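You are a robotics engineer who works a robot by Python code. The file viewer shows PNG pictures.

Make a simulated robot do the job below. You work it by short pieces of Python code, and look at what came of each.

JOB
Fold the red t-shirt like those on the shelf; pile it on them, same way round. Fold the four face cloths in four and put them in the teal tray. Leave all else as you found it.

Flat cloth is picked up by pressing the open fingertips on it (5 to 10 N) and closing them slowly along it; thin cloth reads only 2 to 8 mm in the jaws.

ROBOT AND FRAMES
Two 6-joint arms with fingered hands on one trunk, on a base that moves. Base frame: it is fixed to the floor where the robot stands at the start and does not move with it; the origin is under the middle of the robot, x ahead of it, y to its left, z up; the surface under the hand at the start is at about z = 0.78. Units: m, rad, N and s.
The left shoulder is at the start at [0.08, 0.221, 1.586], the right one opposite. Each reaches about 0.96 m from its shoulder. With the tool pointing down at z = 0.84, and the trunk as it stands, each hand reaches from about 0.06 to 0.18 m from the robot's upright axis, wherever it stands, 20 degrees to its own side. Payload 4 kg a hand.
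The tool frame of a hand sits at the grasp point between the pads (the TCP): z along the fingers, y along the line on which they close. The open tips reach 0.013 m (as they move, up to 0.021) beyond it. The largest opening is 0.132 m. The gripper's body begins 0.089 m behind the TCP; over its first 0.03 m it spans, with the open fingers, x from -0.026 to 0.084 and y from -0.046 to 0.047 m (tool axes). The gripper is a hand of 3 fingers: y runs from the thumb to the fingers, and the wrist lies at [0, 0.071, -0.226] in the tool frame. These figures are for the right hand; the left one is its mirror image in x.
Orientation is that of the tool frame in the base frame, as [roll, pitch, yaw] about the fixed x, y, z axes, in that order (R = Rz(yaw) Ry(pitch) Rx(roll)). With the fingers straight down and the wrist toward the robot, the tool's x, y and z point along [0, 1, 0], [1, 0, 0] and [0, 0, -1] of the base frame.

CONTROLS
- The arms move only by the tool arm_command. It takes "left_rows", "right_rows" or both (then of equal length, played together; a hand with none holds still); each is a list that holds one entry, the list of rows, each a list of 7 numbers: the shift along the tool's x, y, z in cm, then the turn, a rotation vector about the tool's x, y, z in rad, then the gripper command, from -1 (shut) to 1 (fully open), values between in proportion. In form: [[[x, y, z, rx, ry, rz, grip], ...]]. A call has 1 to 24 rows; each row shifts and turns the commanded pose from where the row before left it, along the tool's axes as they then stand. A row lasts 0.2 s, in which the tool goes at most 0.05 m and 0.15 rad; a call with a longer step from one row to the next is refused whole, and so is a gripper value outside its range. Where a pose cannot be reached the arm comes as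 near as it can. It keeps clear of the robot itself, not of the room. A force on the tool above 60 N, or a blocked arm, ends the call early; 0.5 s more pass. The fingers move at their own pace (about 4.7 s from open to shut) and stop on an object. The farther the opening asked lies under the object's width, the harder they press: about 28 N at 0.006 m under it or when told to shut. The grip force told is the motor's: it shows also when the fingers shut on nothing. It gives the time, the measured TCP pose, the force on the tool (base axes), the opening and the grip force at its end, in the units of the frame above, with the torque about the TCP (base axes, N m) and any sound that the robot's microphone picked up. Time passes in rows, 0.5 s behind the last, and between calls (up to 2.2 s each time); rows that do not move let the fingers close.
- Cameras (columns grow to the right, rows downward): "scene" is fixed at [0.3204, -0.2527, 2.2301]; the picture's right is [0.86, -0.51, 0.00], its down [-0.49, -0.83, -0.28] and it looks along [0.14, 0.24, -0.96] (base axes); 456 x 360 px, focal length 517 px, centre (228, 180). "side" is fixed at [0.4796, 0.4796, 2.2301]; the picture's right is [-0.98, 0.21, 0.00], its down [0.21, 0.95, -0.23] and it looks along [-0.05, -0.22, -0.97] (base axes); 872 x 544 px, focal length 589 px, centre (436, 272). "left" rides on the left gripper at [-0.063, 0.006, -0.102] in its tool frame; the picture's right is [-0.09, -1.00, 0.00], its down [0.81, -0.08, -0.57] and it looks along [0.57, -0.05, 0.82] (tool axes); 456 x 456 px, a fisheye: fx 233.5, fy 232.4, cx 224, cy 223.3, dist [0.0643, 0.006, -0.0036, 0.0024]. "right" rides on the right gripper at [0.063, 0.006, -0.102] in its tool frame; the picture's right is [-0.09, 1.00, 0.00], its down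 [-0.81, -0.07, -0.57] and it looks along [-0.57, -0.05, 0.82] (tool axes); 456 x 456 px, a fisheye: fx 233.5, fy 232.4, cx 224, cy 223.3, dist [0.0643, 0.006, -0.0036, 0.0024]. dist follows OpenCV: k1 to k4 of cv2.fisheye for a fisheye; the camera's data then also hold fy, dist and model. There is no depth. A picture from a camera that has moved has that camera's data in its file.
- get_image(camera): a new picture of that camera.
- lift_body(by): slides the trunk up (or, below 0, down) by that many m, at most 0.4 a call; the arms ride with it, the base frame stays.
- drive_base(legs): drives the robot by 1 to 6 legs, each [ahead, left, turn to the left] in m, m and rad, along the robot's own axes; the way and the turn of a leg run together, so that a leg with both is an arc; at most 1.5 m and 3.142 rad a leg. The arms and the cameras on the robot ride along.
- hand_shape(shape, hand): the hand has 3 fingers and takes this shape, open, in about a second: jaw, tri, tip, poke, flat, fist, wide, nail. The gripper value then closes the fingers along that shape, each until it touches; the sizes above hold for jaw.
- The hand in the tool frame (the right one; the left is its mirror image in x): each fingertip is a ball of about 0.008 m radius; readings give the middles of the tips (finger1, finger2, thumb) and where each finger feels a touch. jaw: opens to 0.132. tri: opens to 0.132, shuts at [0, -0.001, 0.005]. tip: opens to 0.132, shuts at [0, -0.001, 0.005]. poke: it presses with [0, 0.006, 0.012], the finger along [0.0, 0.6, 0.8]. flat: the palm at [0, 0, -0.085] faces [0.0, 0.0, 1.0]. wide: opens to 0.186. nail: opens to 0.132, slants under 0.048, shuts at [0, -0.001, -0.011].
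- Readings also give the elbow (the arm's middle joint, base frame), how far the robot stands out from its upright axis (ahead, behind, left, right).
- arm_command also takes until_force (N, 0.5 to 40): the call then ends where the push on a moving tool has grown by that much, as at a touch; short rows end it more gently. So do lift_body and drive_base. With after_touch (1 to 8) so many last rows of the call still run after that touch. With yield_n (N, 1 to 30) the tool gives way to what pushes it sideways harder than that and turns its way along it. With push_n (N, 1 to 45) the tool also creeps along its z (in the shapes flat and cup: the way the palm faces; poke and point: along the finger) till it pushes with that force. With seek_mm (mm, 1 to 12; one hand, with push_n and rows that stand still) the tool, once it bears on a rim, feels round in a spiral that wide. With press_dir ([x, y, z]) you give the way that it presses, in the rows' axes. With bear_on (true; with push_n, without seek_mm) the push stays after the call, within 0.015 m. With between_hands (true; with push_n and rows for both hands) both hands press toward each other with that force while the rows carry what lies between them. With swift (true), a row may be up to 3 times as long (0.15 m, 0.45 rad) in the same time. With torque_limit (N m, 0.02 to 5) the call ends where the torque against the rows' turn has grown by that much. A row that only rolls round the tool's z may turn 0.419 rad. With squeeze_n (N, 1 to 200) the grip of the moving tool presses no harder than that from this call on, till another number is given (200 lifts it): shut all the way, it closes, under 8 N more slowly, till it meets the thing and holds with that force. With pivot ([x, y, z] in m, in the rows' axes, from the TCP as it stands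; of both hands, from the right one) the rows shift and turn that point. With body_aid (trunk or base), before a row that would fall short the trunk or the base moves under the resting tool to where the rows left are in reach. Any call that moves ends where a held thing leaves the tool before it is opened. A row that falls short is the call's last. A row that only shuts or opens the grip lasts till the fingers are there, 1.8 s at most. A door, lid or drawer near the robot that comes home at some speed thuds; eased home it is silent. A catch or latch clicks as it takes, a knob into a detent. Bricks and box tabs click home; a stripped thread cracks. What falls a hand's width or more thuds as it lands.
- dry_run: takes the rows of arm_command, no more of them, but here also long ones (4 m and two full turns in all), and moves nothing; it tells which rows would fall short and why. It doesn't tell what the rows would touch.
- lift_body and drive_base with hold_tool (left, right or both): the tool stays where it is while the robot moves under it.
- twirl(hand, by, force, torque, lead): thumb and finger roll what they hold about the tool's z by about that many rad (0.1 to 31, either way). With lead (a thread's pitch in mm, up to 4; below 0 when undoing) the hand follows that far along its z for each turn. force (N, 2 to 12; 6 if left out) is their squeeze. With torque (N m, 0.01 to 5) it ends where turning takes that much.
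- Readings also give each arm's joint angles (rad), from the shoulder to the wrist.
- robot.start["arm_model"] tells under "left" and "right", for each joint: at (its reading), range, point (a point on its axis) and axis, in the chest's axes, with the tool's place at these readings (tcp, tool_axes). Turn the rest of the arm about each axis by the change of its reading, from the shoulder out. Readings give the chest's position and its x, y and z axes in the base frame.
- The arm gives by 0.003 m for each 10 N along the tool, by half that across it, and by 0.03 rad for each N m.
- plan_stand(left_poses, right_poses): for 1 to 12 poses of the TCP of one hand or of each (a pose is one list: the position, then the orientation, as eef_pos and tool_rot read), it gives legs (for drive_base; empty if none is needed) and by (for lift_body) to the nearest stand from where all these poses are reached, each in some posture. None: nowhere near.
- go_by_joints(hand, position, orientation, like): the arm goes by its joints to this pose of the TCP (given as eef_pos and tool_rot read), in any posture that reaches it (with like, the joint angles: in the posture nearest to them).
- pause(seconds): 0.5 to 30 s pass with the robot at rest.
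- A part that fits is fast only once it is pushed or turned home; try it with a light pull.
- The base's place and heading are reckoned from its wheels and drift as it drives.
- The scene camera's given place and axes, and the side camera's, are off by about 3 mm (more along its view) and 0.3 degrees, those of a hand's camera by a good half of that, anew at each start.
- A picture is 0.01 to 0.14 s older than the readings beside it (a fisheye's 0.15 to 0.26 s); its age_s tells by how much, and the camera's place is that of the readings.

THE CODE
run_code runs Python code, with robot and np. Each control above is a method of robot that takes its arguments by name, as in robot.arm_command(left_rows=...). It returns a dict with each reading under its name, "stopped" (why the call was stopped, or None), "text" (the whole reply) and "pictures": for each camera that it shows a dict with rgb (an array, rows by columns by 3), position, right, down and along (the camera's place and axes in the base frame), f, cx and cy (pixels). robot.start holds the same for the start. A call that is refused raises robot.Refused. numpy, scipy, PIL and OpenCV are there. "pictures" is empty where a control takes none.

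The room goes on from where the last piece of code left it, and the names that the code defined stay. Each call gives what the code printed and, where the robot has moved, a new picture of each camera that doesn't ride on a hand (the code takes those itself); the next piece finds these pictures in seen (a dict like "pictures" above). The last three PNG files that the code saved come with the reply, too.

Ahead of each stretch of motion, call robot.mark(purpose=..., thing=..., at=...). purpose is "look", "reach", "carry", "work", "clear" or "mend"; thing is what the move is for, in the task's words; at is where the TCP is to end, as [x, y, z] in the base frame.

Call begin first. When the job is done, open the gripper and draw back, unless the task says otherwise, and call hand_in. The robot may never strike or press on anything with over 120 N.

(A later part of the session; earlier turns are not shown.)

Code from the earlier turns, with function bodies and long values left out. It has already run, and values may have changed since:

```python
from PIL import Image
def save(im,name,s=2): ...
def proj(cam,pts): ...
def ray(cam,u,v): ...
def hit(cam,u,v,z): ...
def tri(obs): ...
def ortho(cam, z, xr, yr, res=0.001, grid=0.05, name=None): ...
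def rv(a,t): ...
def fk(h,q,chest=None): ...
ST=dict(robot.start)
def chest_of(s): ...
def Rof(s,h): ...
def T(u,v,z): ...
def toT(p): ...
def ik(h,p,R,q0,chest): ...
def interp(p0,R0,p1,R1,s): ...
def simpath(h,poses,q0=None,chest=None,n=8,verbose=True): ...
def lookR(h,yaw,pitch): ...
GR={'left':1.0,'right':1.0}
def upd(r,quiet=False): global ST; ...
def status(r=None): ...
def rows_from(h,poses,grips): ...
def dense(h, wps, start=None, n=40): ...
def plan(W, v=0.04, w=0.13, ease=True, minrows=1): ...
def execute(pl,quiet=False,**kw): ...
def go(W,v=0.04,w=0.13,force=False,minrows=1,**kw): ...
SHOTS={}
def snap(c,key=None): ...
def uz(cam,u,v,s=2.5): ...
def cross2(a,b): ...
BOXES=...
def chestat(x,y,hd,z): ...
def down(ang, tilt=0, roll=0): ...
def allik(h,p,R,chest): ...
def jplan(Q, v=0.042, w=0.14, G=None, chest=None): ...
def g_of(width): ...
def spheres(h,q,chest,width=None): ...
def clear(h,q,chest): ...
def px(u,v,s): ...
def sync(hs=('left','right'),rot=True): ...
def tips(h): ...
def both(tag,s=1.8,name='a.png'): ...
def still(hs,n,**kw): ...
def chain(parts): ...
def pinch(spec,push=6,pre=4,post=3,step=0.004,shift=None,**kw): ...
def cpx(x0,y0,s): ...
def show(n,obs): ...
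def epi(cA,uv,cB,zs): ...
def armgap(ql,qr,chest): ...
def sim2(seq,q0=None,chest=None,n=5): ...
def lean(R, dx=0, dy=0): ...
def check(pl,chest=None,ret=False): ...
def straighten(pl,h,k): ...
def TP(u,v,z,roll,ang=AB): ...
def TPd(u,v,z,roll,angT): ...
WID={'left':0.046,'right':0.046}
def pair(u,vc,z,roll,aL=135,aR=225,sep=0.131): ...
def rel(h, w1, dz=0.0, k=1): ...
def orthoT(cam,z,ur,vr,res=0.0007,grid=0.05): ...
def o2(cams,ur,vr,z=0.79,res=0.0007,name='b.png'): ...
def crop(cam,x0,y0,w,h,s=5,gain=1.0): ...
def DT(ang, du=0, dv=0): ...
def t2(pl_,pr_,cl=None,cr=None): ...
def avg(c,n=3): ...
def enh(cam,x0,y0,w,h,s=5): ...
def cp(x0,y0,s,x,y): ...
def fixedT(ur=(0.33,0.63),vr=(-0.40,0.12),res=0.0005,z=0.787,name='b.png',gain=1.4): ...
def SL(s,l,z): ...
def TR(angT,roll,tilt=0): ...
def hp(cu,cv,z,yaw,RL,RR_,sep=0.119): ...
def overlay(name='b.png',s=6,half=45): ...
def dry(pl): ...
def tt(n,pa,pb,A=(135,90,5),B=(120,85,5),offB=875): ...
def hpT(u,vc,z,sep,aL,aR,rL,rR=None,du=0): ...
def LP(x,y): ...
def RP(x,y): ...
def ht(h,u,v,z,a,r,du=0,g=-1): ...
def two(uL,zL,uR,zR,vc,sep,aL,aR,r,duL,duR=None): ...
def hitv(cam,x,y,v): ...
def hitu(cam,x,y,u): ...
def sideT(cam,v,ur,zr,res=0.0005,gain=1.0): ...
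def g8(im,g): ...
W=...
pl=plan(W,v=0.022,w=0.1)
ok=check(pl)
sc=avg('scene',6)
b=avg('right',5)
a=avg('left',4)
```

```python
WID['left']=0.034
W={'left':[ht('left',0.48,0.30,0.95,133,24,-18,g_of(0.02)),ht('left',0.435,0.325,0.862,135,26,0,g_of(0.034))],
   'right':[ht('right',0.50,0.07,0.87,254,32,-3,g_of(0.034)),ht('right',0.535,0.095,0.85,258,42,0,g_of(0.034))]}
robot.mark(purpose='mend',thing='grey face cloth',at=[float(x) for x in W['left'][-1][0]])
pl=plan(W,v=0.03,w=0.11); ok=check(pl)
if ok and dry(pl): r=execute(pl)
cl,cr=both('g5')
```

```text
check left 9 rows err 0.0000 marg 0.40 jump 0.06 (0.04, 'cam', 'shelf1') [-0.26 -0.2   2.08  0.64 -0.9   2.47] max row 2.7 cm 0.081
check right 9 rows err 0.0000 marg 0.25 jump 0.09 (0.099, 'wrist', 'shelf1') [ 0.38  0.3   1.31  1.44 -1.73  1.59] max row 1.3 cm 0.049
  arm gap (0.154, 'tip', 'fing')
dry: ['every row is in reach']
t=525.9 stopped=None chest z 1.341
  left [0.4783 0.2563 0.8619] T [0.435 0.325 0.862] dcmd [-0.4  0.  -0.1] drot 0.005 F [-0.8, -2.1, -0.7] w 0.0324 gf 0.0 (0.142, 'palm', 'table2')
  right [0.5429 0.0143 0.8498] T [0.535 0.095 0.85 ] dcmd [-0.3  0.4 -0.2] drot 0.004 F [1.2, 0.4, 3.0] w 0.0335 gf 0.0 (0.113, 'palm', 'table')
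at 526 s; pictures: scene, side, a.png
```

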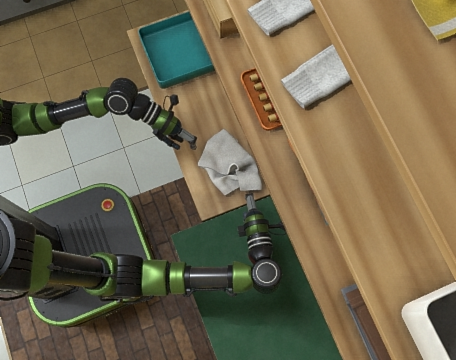

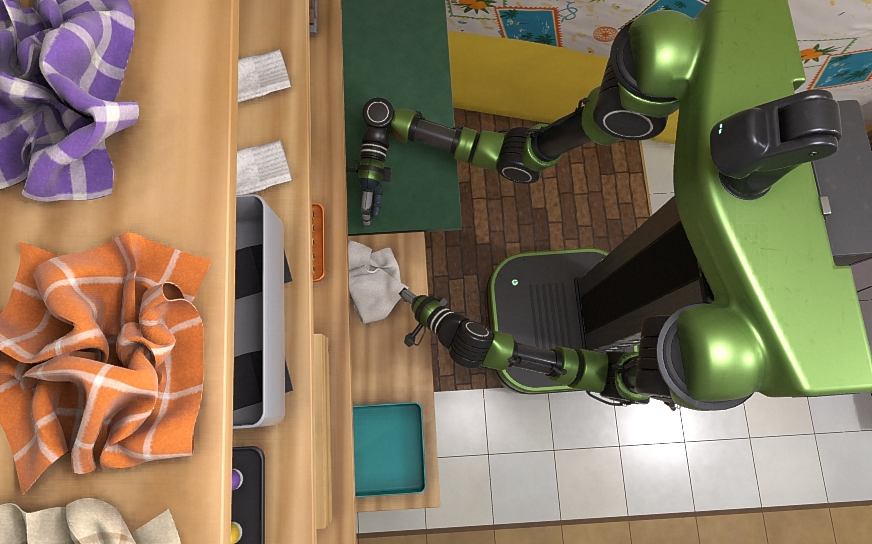

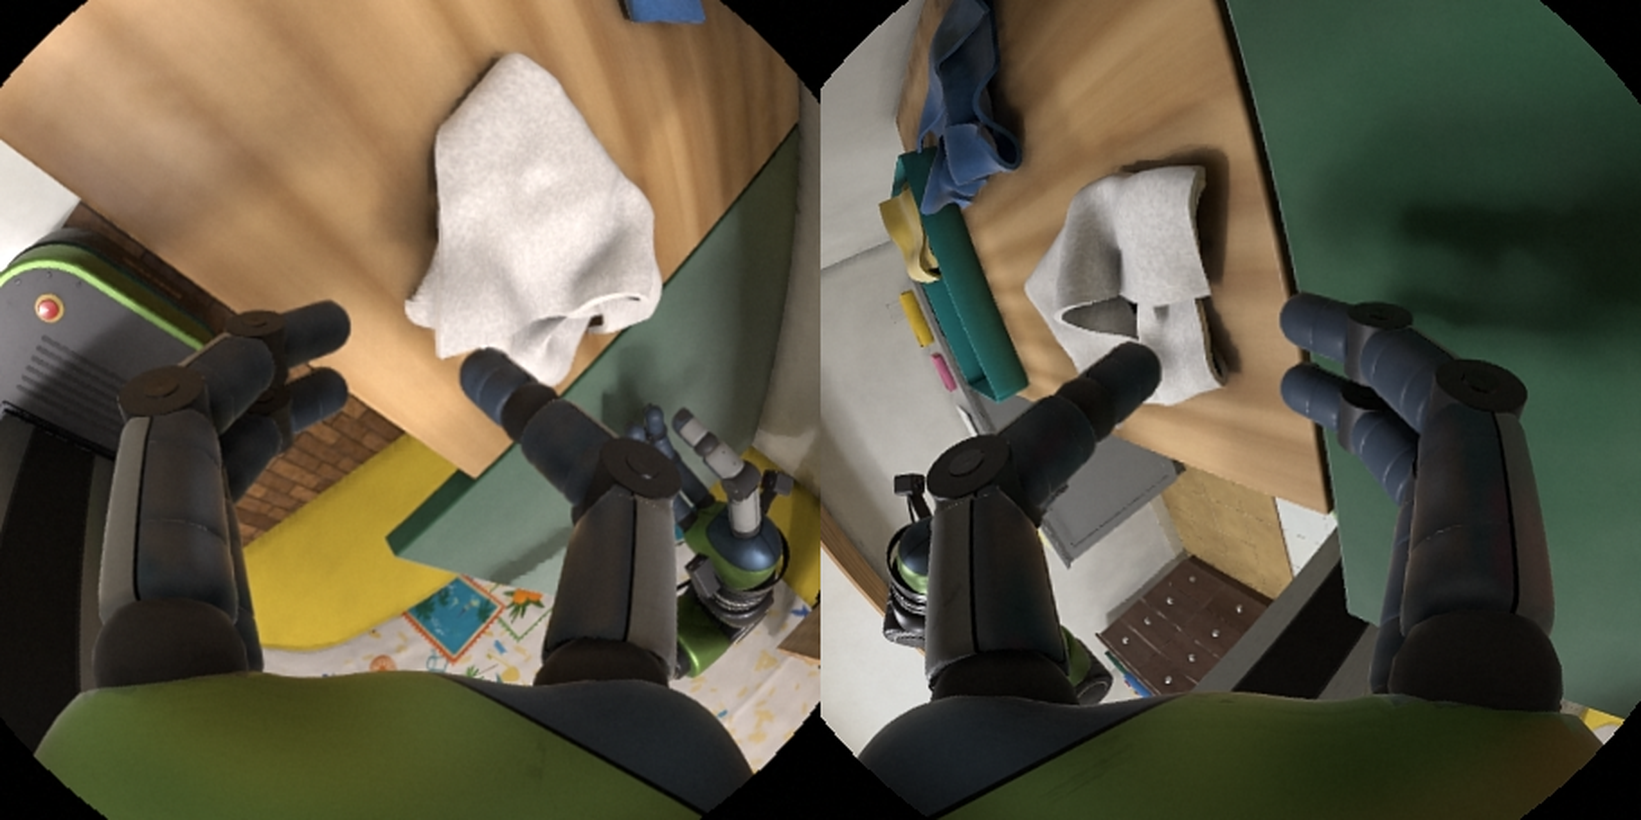

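```python
a=avg('left',6); b=avg('right',6)
print('H',[np.round(toT(x),3) if i==0 else x for i,x in enumerate(tri([(cr,*RP(1208,295)),(SHOTS['Rg4'],*RP(1087,237))]))])
print('D',[np.round(toT(x),3) if i==0 else x for i,x in enumerate(tri([(cl,*LP(440,358)),(SHOTS['Lg4'],*LP(100,505)),(SHOTS['Rg4'],*RP(1028,408))]))])
print('B',[np.round(toT(x),3) if i==0 else x for i,x in enumerate(tri([(cl,*LP(406,305)),(SHOTS['Lg4'],*LP(78,488))]))])
Image.fromarray(np.hstack([np.array(crop(a,215,100,160,130,6,0.95)),np.array(crop(b,110,90,130,130,6,1.1))])).save('a.png')
sd=avg('side',6); sc=avg('scene',6)
Image.fromarray(np.hstack([orthoT(c,0.80,(0.42,0.64),(0.11,0.37),0.0004) for c in (sd,sc)])).save('b.png')
```

```text
H [array([0.54 , 0.166, 0.784]), [array([0.5, 0. ]), array([-0.4,  0. ])]]
D [array([0.451, 0.268, 0.811]), [array([ 4.8, -1.5]), array([-2.6,  1.4]), array([1.5, 0. ])]]
B [array([0.454, 0.279, 0.775]), [array([-0.1,  0.4]), array([ 0. , -0.3])]]
at 526 s; pictures: a.png, b.png
```

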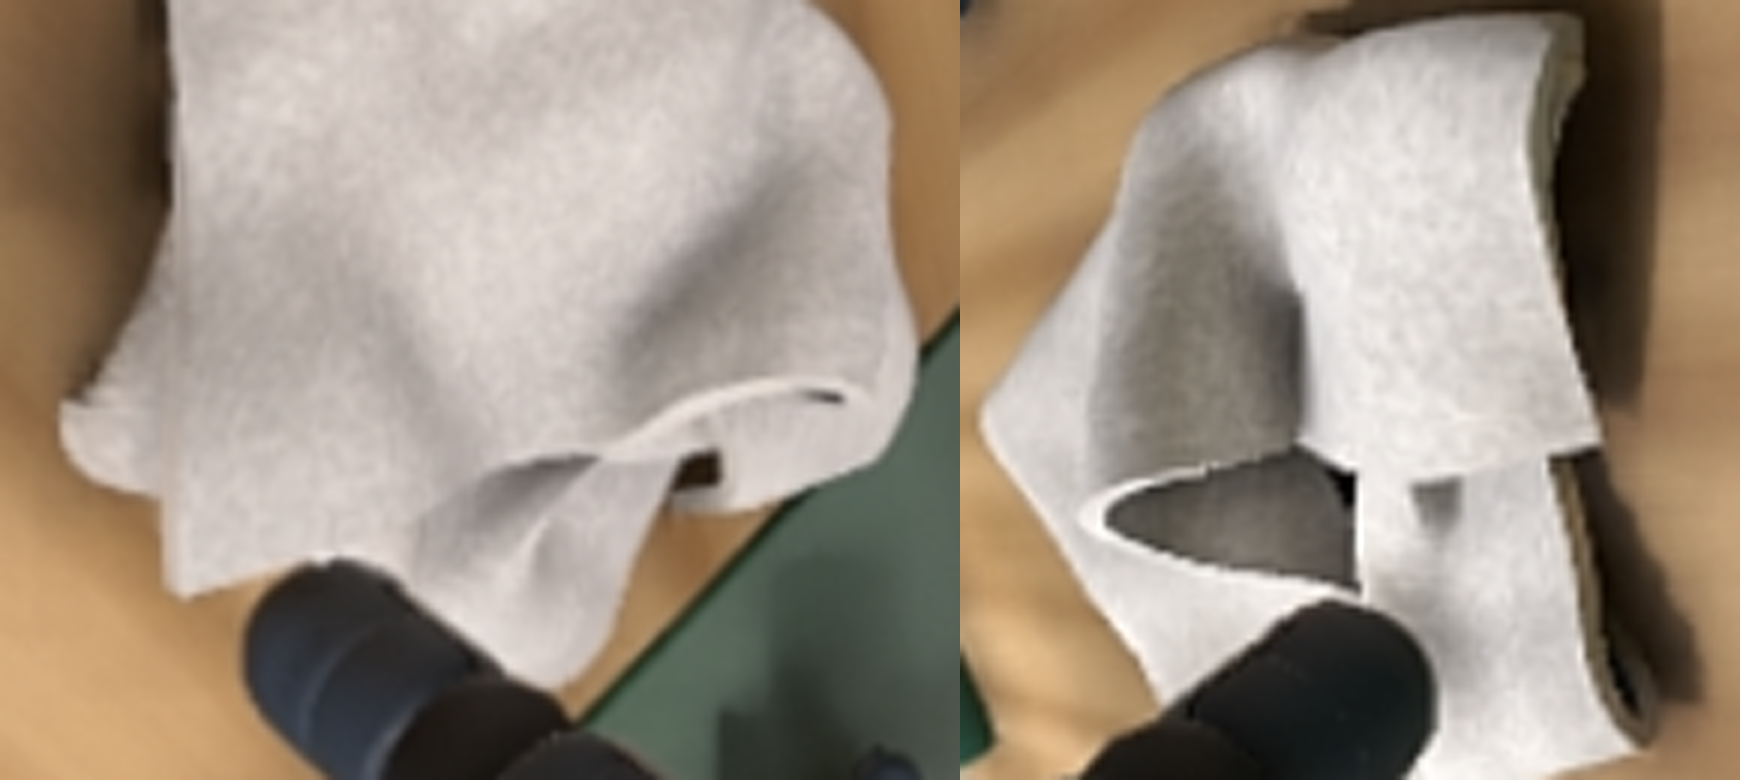

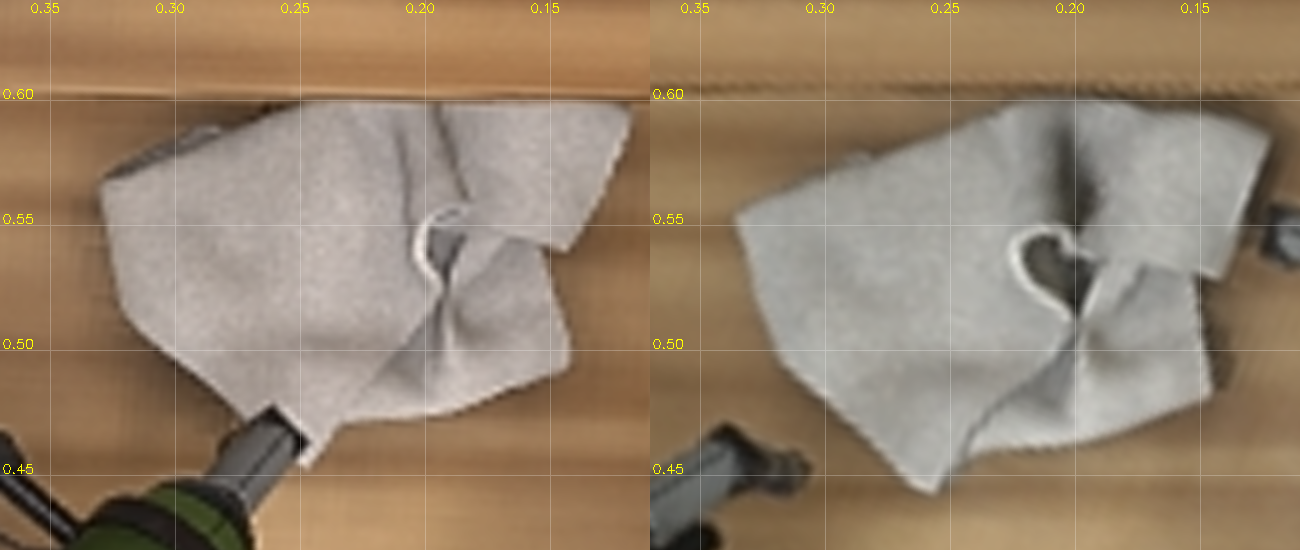

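```python
print(np.round(hitv(cr,*RP(1058,318),0.222),3),np.round(hitv(SHOTS['Rg4'],*RP(958,272),0.222),3))
for p_ in [(440,358),(438,300),(438,250),(436,130)]:
    print(p_,[np.round(toT(hit(cl,*LP(*p_),z)),3)[:2] for z in (0.795,0.81)])
WID['left']=0.03; WID['right']=0.036
W={'left':[ht('left',0.455,0.312,0.835,138,36,0,g_of(0.03)),ht('left',0.470,0.299,0.8175,138,40,0,g_of(0.03))],
   'right':[ht('right',0.555,0.16,0.872,265,20,-8,g_of(0.036)),ht('right',0.562,0.218,0.852,270,2,-8,g_of(0.036))]}
pl=plan(W,v=0.02,w=0.1); ok=check(pl)
if ok and dry(pl): r=execute(pl)
cl,cr=both('g6'); print([np.round(toT(t),3) for t in tips('left')],[np.round(toT(t),3) for t in tips('right')])
```

```text
[0.55  0.222 0.84 ] [0.555 0.222 0.84 ]
(440, 358) [array([0.448, 0.255]), array([0.447, 0.269])]
(438, 300) [array([0.466, 0.283]), array([0.464, 0.294])]
(438, 250) [array([0.48 , 0.303]), array([0.477, 0.312])]
(436, 130) [array([0.51 , 0.344]), array([0.504, 0.35 ])]
check left 9 rows err 0.0000 marg 0.50 jump 0.08 (0.082, 'palm', 'table2') [-0.29 -0.2   1.82  1.11 -0.51  2.  ] max row 0.8 cm 0.041
check right 9 rows err 0.0000 marg 0.29 jump 0.10 (0.01, 'wrist', 'shelf1') [-0.12  0.35  1.54  0.71 -1.62  1.79] max row 1.7 cm 0.092
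  arm gap (0.051, 'fing', 'fing')
dry: ['every row is in reach']
t=528.3 stopped=None chest z 1.341
  left [0.5091 0.2255 0.8174] T [0.47  0.299 0.817] dcmd [-0.3  0.1 -0.1] drot 0.002 F [-2.2, -3.0, -1.1] w 0.0295 gf 0.0 (0.082, 'palm', 'table2')
  right [0.5883 0.132  0.8528] T [0.562 0.218 0.853] dcmd [0.  0.5 0.8] drot 0.003 F [0.2, 0.4, 0.2] w 0.0353 gf 0.0 (0.009, 'wrist', 'shelf1')
[array([0.468, 0.317, 0.798]), array([0.451, 0.3  , 0.799]), array([0.485, 0.285, 0.83 ])] [array([0.574, 0.193, 0.847]), array([0.551, 0.193, 0.846]), array([0.563, 0.245, 0.849])]
at 528 s; pictures: scene, side, a.png
```

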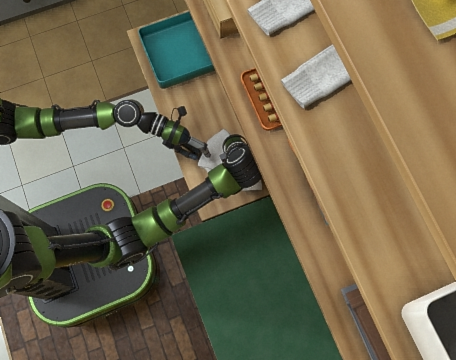

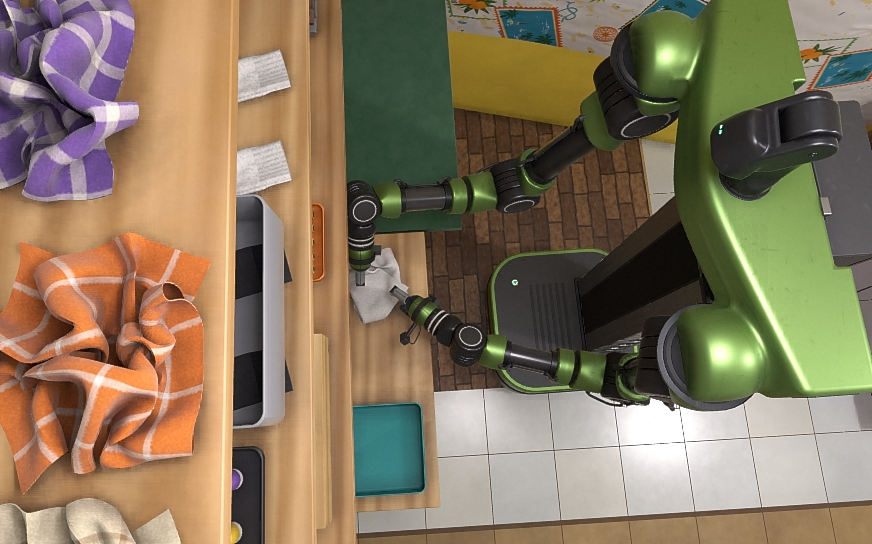

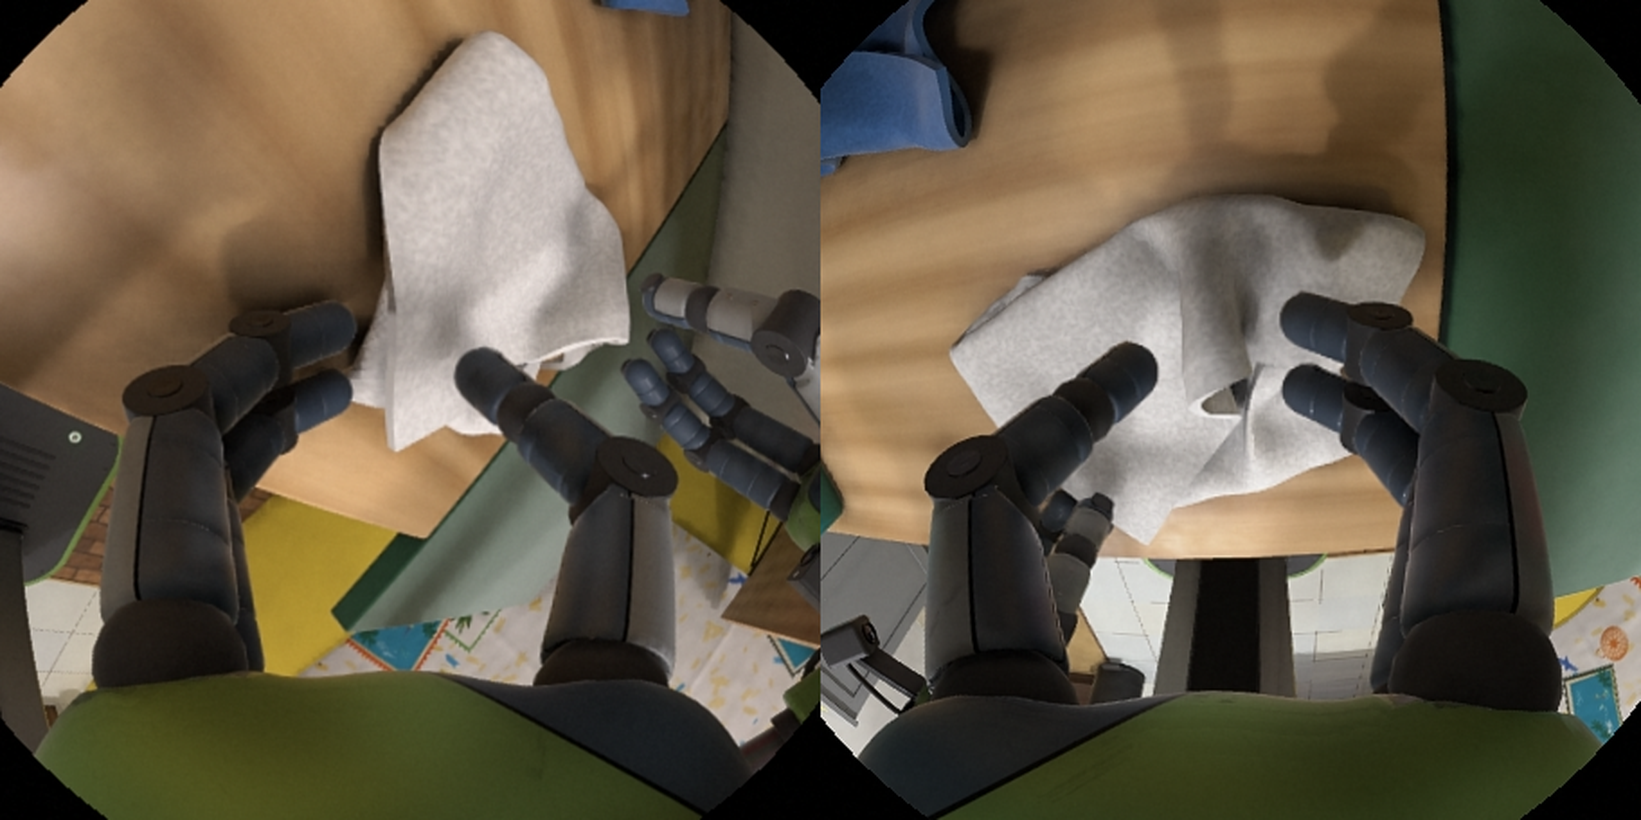

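```python
L5=SHOTS['Lg5']
for n,o in [('D',[(cl,*LP(397,450)),(L5,*LP(440,358)),(cr,*RP(1147,545))]),('bend',[(cl,*LP(381,138)),(L5,*LP(437,130))]),('A',[(cl,*LP(356,385)),(L5,*LP(406,305))]),('loop',[(cr,*RP(1207,412)),(SHOTS['Rg5'],*RP(1058,318)),(cl,*LP(628,342))])]:
    X,e=tri(o); print(n,np.round(toT(X),3),e)
for p_ in [(392,400),(393,330),(392,280)]:
    print(p_,[np.round(toT(hit(cl,*LP(*p_),z)),3)[:2] for z in (0.795,0.805)])
a=avg('left',5); Image.fromarray(np.array(crop(a,170,130,130,130,7,1.0))).save('b.png')
```

```text
D [0.449 0.27  0.812] [array([-3.2, -0.1]), array([ 2.4, -1.5]), array([0.6, 1.4])]
bend [0.504 0.351 0.813] [array([-0.2,  1.7]), array([ 0.1, -1.1])]
A [0.456 0.3   0.806] [array([-5.1,  3.7]), array([ 3.8, -2.3])]
loop [0.548 0.225 0.841] [array([ 1.2, -4.4]), array([-1.6,  2.9]), array([-1.2, -0.6])]
(392, 400) [array([0.463, 0.267]), array([0.463, 0.279])]
(393, 330) [array([0.481, 0.291]), array([0.479, 0.301])]
(392, 280) [array([0.492, 0.306]), array([0.489, 0.314])]
at 528 s; pictures: b.png
```

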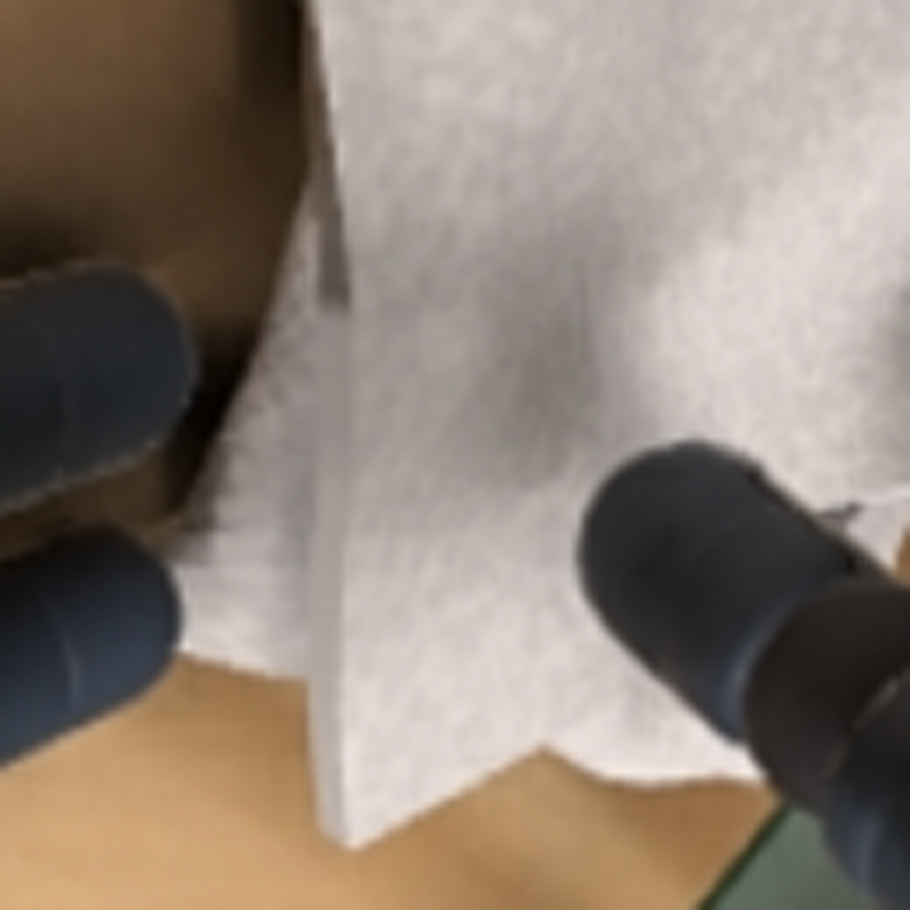

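```python
W={'left':[ht('left',0.477,0.290,0.8225,139,40,0,g_of(0.03)),ht('left',0.497,0.273,0.8225,140,40,0,g_of(0.03))],
   'right':[ht('right',0.563,0.220,0.838,270,2,-10,g_of(0.036)),ht('right',0.564,0.221,0.826,270,2,-12,g_of(0.036))]}
pl=plan(W,v=0.008,w=0.1); ok=check(pl)
if ok: r=execute(pl)
cl,cr=both('g7',name='b.png'); print([np.round(toT(t),3) for t in tips('left')],[np.round(toT(t),3) for t in tips('right')])
```

```text
check left 7 rows err 0.0000 marg 0.75 jump 0.04 (0.083, 'palm', 'table2') [-0.36 -0.12  1.76  0.97 -0.43  2.15] max row 0.7 cm 0.008
check right 7 rows err 0.0000 marg 0.40 jump 0.03 (0.014, 'wrist', 'shelf1') [-0.13  0.3   1.53  0.7  -1.51  1.71] max row 0.7 cm 0.017
  arm gap (0.014, 'fing', 'fing')
t=530.0 stopped=None chest z 1.341
  left [0.5319 0.1956 0.8229] T [0.497 0.273 0.823] dcmd [-0.3 -0.   0.4] drot 0.003 F [-1.7, -3.3, -1.6] w 0.0295 gf 0.1 (0.088, 'palm', 'table2')
  right [0.5902 0.1346 0.826 ] T [0.563 0.221 0.826] dcmd [-0.5  0.4  0. ] drot 0.004 F [0.4, 0.7, 0.6] w 0.0353 gf 0.0 (0.04, 'wrist', 'shelf1')
[array([0.494, 0.29 , 0.803]), array([0.478, 0.273, 0.805]), array([0.513, 0.259, 0.835])] [array([0.576, 0.196, 0.821]), array([0.553, 0.196, 0.818]), array([0.564, 0.248, 0.823])]
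at 530 s; pictures: scene, side, b.png
```

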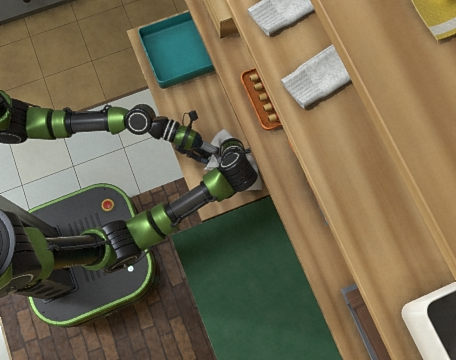

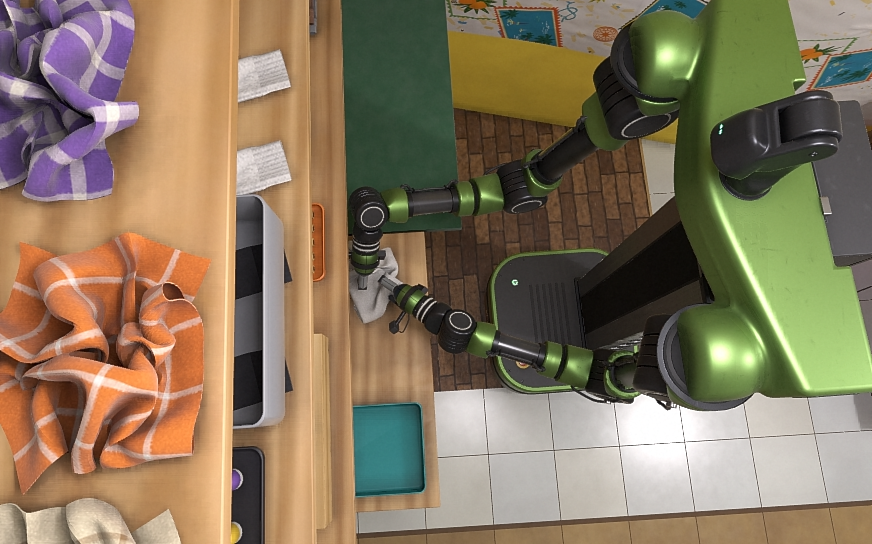

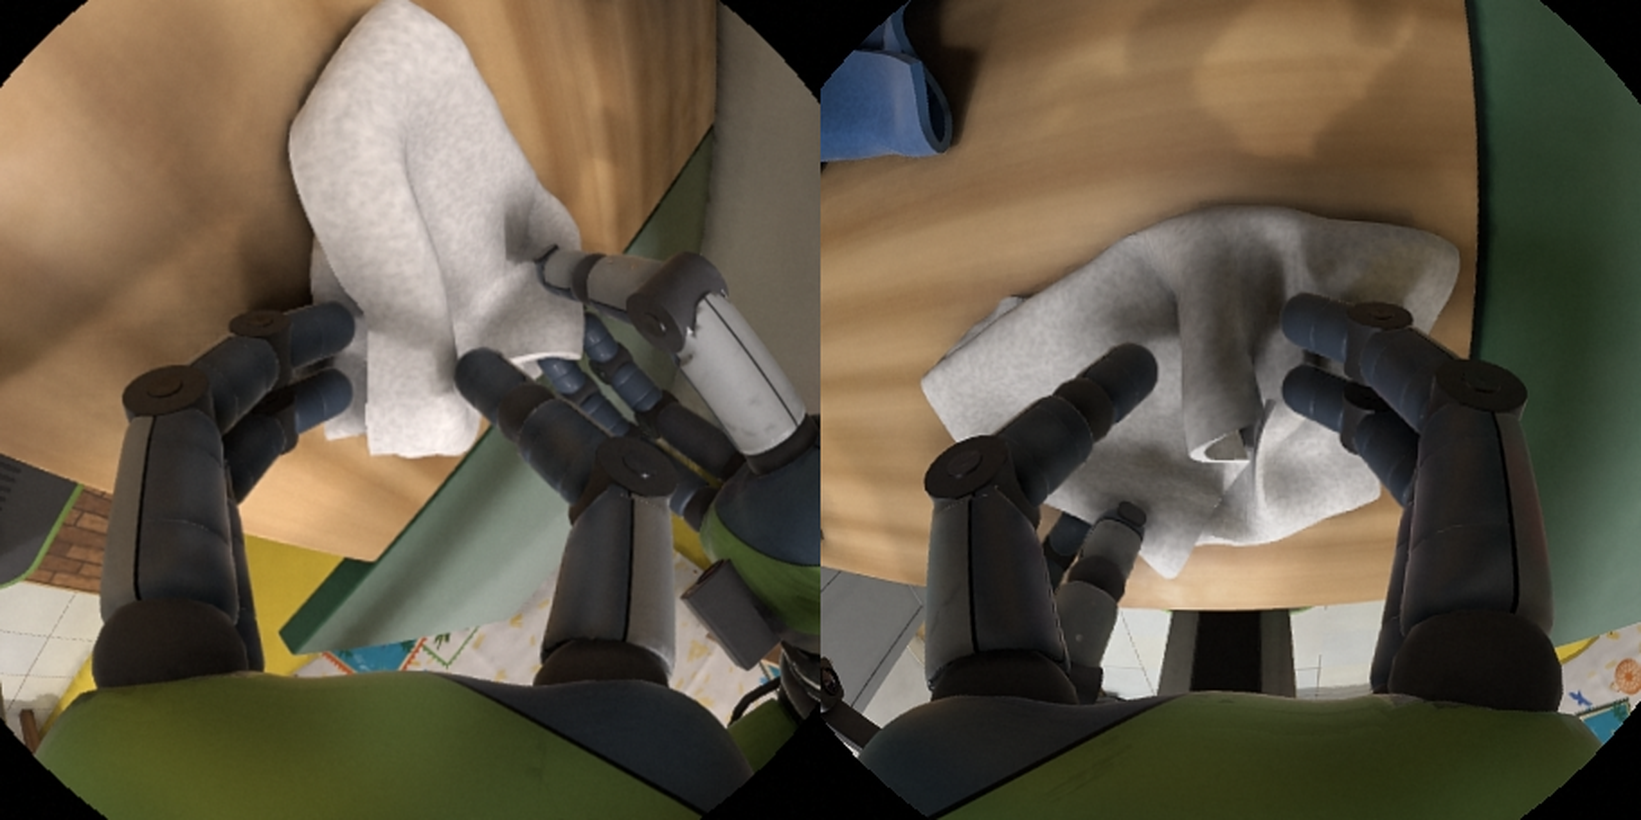

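```python
a=avg('left',5); b=avg('right',5)
Image.fromarray(np.hstack([np.array(crop(a,160,130,130,130,6,1.0)),np.array(crop(b,100,220,130,130,6,1.3))])).save('b.png')
X,e=tri([(cl,*LP(372,453)),(cr,*RP(1170,577))]); print(np.round(toT(X),3),e)
for p_ in [(1145,548),(1090,518),(1050,503)]:
    print(p_,[np.round(toT(hit(cr,*RP(*p_),z)),3)[:2] for z in (0.805,0.815,0.825)])
for p_ in [(367,400),(367,330),(345,285)]:
    print(p_,[np.round(toT(hit(cl,*LP(*p_),z)),3)[:2] for z in (0.805,0.815,0.825)])
```

```text
[0.473 0.252 0.817] [array([-0.1, -0.9]), array([0.3, 0.6])]
(1145, 548) [array([0.48 , 0.264]), array([0.489, 0.26 ]), array([0.498, 0.256])]
(1090, 518) [array([0.497, 0.285]), array([0.505, 0.28 ]), array([0.513, 0.274])]
(1050, 503) [array([0.504, 0.302]), array([0.512, 0.295]), array([0.519, 0.289])]
(367, 400) [array([0.485, 0.257]), array([0.485, 0.268]), array([0.485, 0.28 ])]
(367, 330) [array([0.501, 0.278]), array([0.499, 0.288]), array([0.497, 0.297])]
(345, 285) [array([0.505, 0.296]), array([0.503, 0.303]), array([0.5  , 0.311])]
at 530 s; pictures: b.png
```

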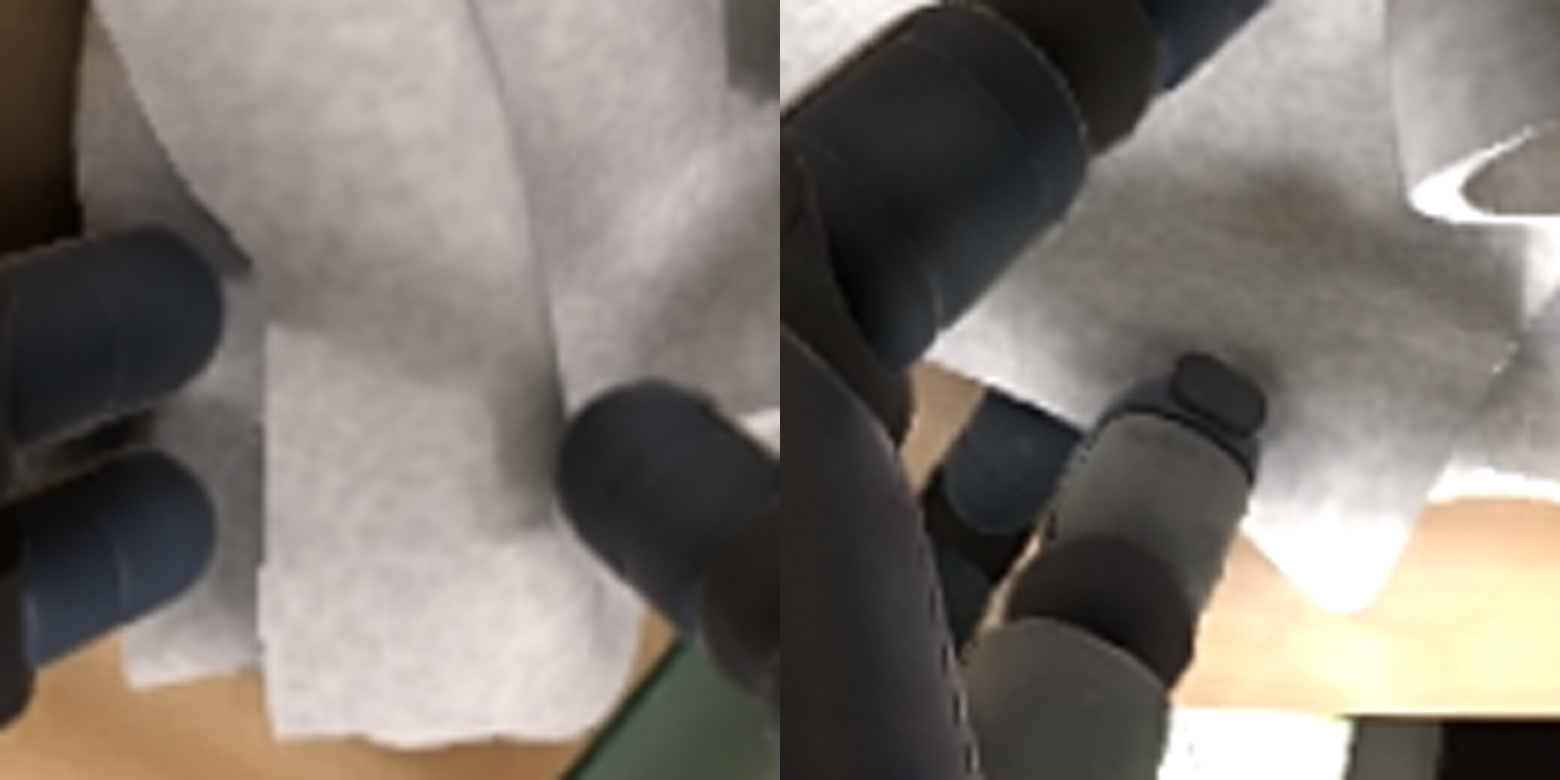

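```python
r=pinch({'left':0.7,'right':0},push=None,pre=0,post=3)
cl,cr=both('g8')
```

```text
t=532.9 stopped=None chest z 1.341
  left [0.5277 0.2008 0.8167] T [0.492 0.277 0.817] dcmd [0. 0. 0.] drot 0.003 F [-1.5, -3.5, -1.3] w 0.0137 gf 28.2 (0.082, 'palm', 'table2')
  right [0.5903 0.1346 0.8262] T [0.564 0.221 0.826] dcmd [0. 0. 0.] drot 0.004 F [0.9, 1.4, 0.3] w 0.0104 gf 28.2 (0.04, 'wrist', 'shelf1')
left [[-0.0123, 0.0091, 0.0034], [0.0113, 0.0078, 0.0034], [-0.0002, -0.009, 0.0003]]
right [[0.0124, 0.0073, 0.0033], [-0.0121, 0.0101, 0.0041], [0.0004, -0.0079, -0.0006]]
at 533 s; pictures: scene, side, a.png
```

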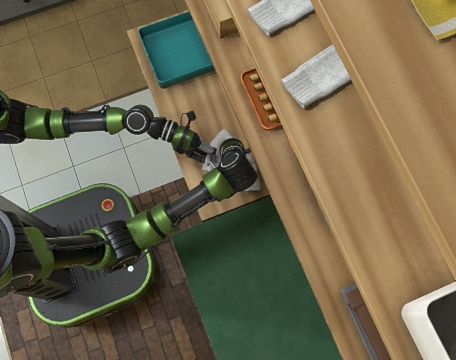

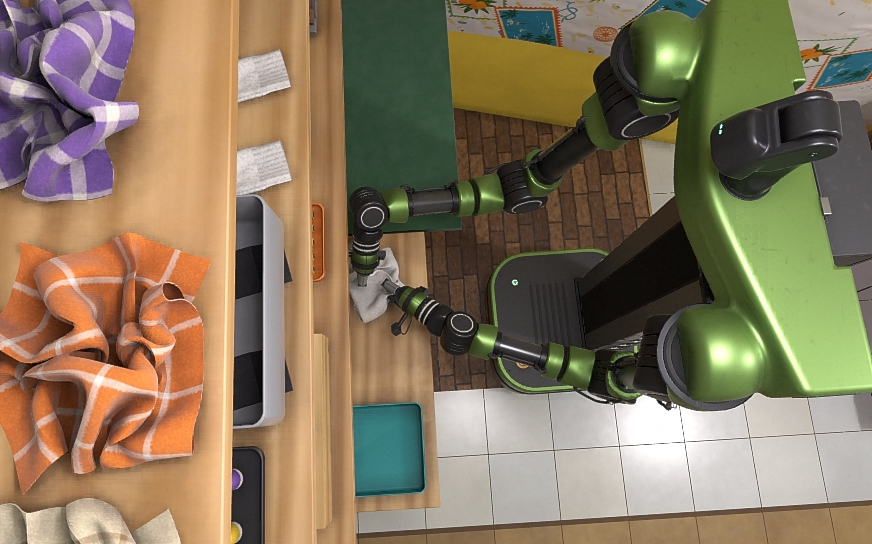

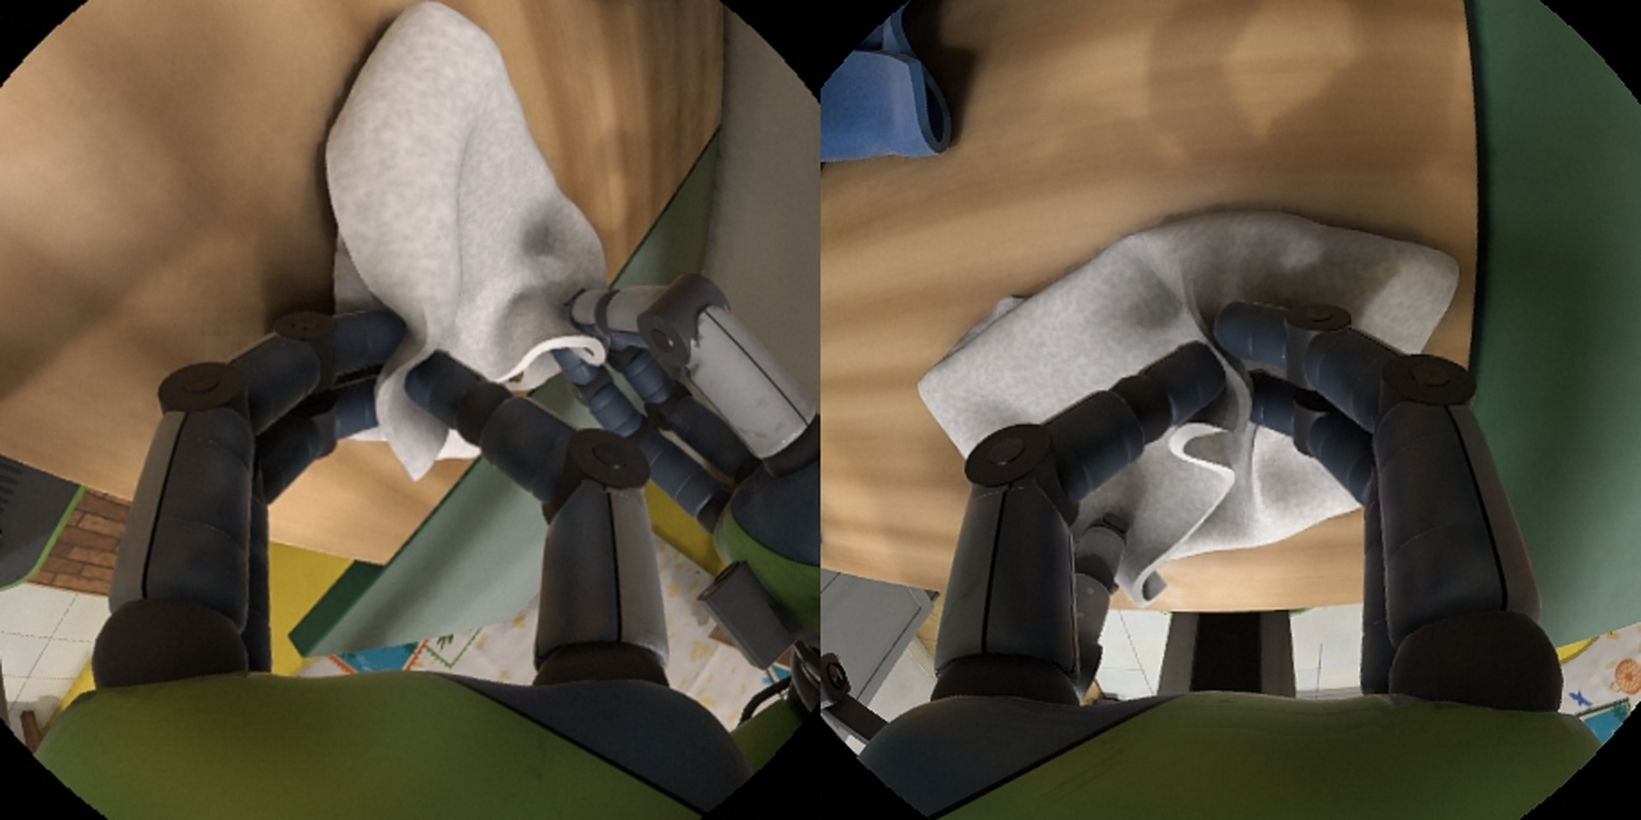

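```python
W={'left':[ht('left',0.485,0.273,0.85,139,36,0),ht('left',0.472,0.25,0.885,137,30,0),ht('left',0.465,0.225,0.89,135,28,0)],
   'right':[ht('right',0.552,0.208,0.858,270,4,-17),ht('right',0.53,0.165,0.892,268,6,-20),ht('right',0.515,0.13,0.897,266,8,-18)]}
robot.mark(purpose='mend',thing='grey face cloth',at=[float(x) for x in W['right'][-1][0]])
pl=plan(W,v=0.015,w=0.08); ok=check(pl)
if ok and dry(pl): r=execute(pl)
cl,cr=both('g9')
fixedT((0.38,0.62),(-0.02,0.38),res=0.0006,name='c.png',gain=1.0)
```

```text
check left 10 rows err 0.0000 marg 0.24 jump 0.14 (0.089, 'palm', 'table2') [-0.51 -0.02  1.97  0.38 -0.81  2.76] max row 1.4 cm 0.029
check right 10 rows err 0.0000 marg 0.31 jump 0.07 (0.034, 'wrist', 'shelf1') [ 0.12  0.13  1.91  0.88 -1.7   1.67] max row 1.5 cm 0.038
  arm gap (0.018, 'fing', 'fing')
dry: ['every row is in reach']
t=535.5 stopped=None chest z 1.341
  left [0.4934 0.1524 0.8904] T [0.465 0.224 0.89 ] dcmd [-0.  -0.5  0.4] drot 0.003 F [-0.3, -3.0, -0.9] w 0.013 gf 28.5 (0.147, 'palm', 'shelf1')
  right [0.529  0.051  0.8967] T [0.515 0.13  0.897] dcmd [ 0.4 -0.5 -0.3] drot 0.004 F [0.8, 1.8, -0.1] w 0.0101 gf 28.7 (0.054, 'wrist', 'shelf1')
at 536 s; pictures: scene, side, a.png, c.png
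```

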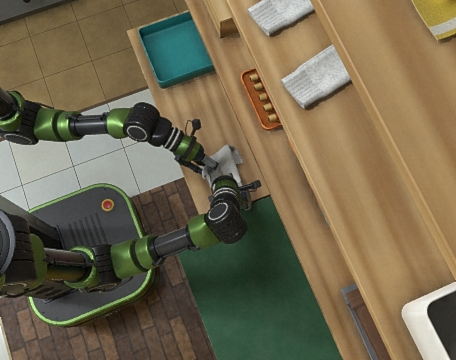

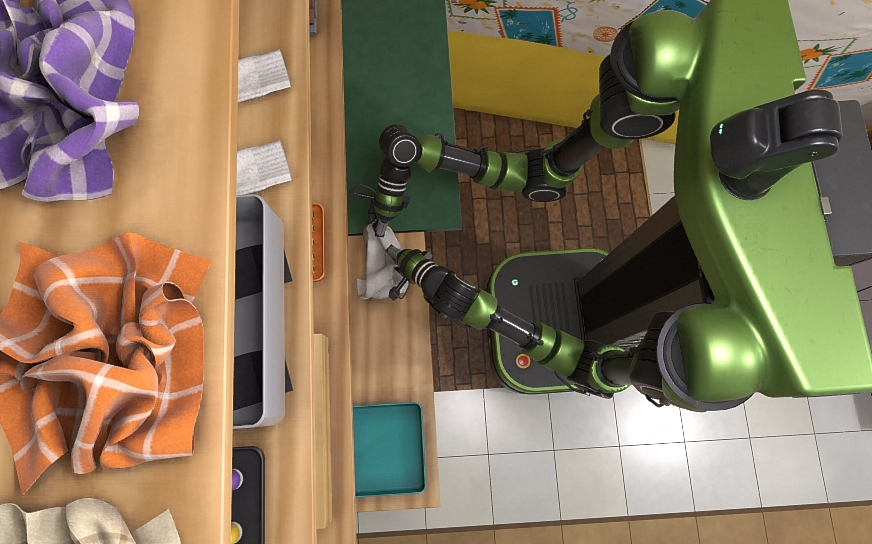

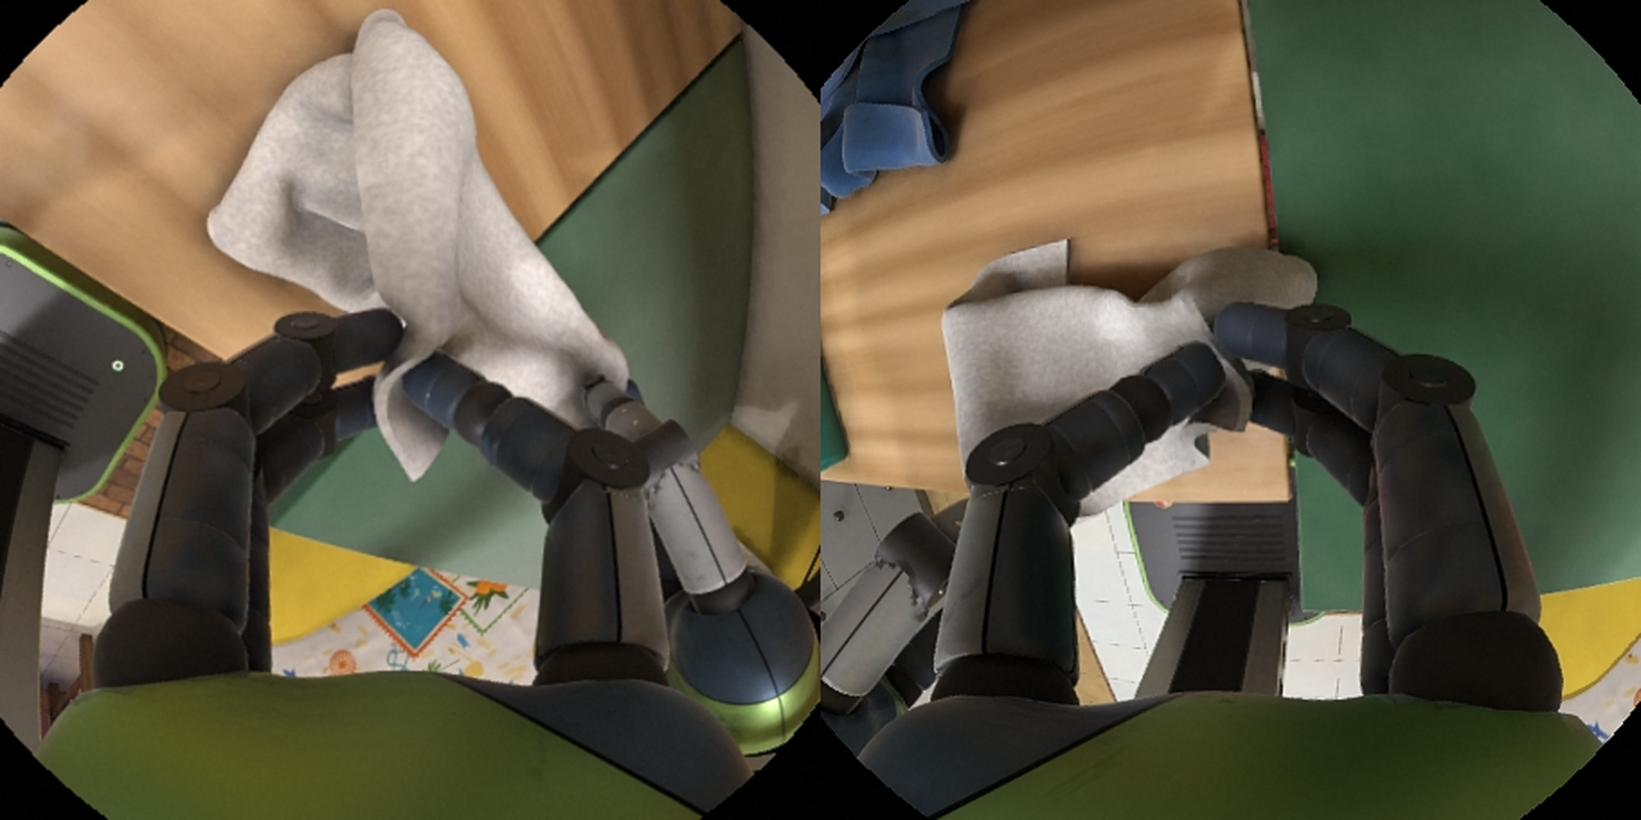

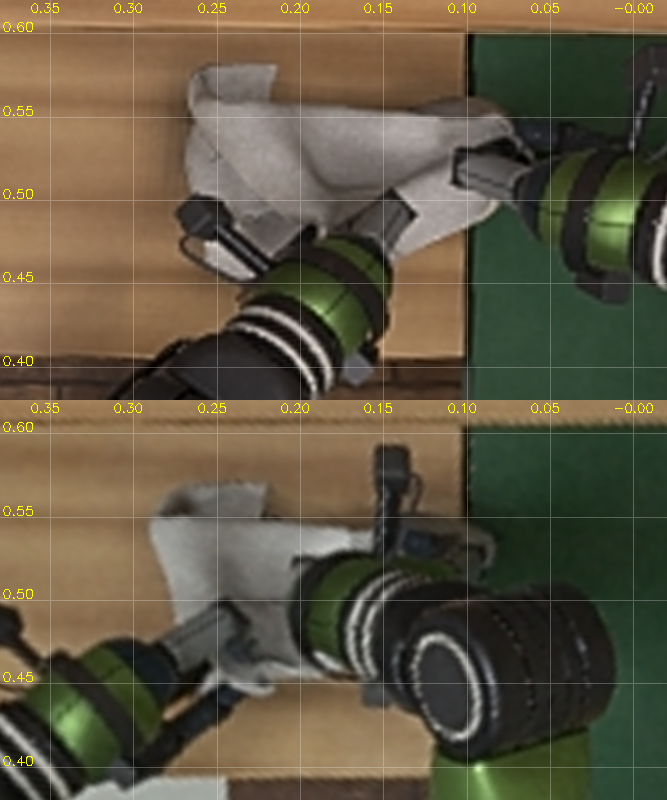

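```python
status()
print(BOXES)
```

```text
t=535.5 stopped=None chest z 1.341
  left [0.4934 0.1524 0.8904] T [0.465 0.224 0.89 ] dcmd [-0.  -0.5  0.4] drot 0.003 F [-0.3, -3.0, -0.9] w 0.013 gf 28.5 (0.147, 'palm', 'shelf1')
  right [0.529  0.051  0.8967] T [0.515 0.13  0.897] dcmd [ 0.4 -0.5 -0.3] drot 0.004 F [0.8, 1.8, -0.1] w 0.0101 gf 28.7 (0.054, 'wrist', 'shelf1')
{'shelf1': ([0.547, -2, 1.141], [1.2, 2, 1.163]), 'shelf2': ([0.547, -2, 1.478], [1.2, 2, 1.505]), 'shelf3': ([0.547, -2, 1.81], [1.2, 2, 1.85]), 'table': ([0.305, -0.66, 0.0], [1.2, 0.1, 0.78]), 'table2': ([0.4, 0.1, 0.0], [1.2, 0.77, 0.78]), 'back': ([0.885, -2, 0], [1.3, 2, 2.5]), 'pile': ([0.625, -0.09, 1.16], [0.8, 0.125, 1.17]), 'flutes': ([0.58, 0.135, 1.16], [0.87, 0.3, 1.185]), 'pants': ([0.57, -0.52, 1.16], [0.87, -0.19, 1.19]), 'box': ([0.58, 0.39, 1.16], [0.87, 0.74, 1.26]), 'trayN': ([0.43, 0.542, 0], [0.44, 0.746, 0.832]), 'trayF': ([0.757, 0.542, 0], [0.768, 0.746, 0.832]), 'trayR': ([0.43, 0.542, 0], [0.768, 0.551, 0.832]), 'trayL': ([0.43, 0.738, 0], [0.768, 0.746, 0.832])}
at 536 s; pictures: none, as the robot has not moved
```

```python
cl,cr=both('g0')
fixedT(ur=(0.35,0.88),vr=(-0.05,0.80),res=0.0009,gain=1.5)
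```

```text
at 536 s; pictures: a.png, b.png
```

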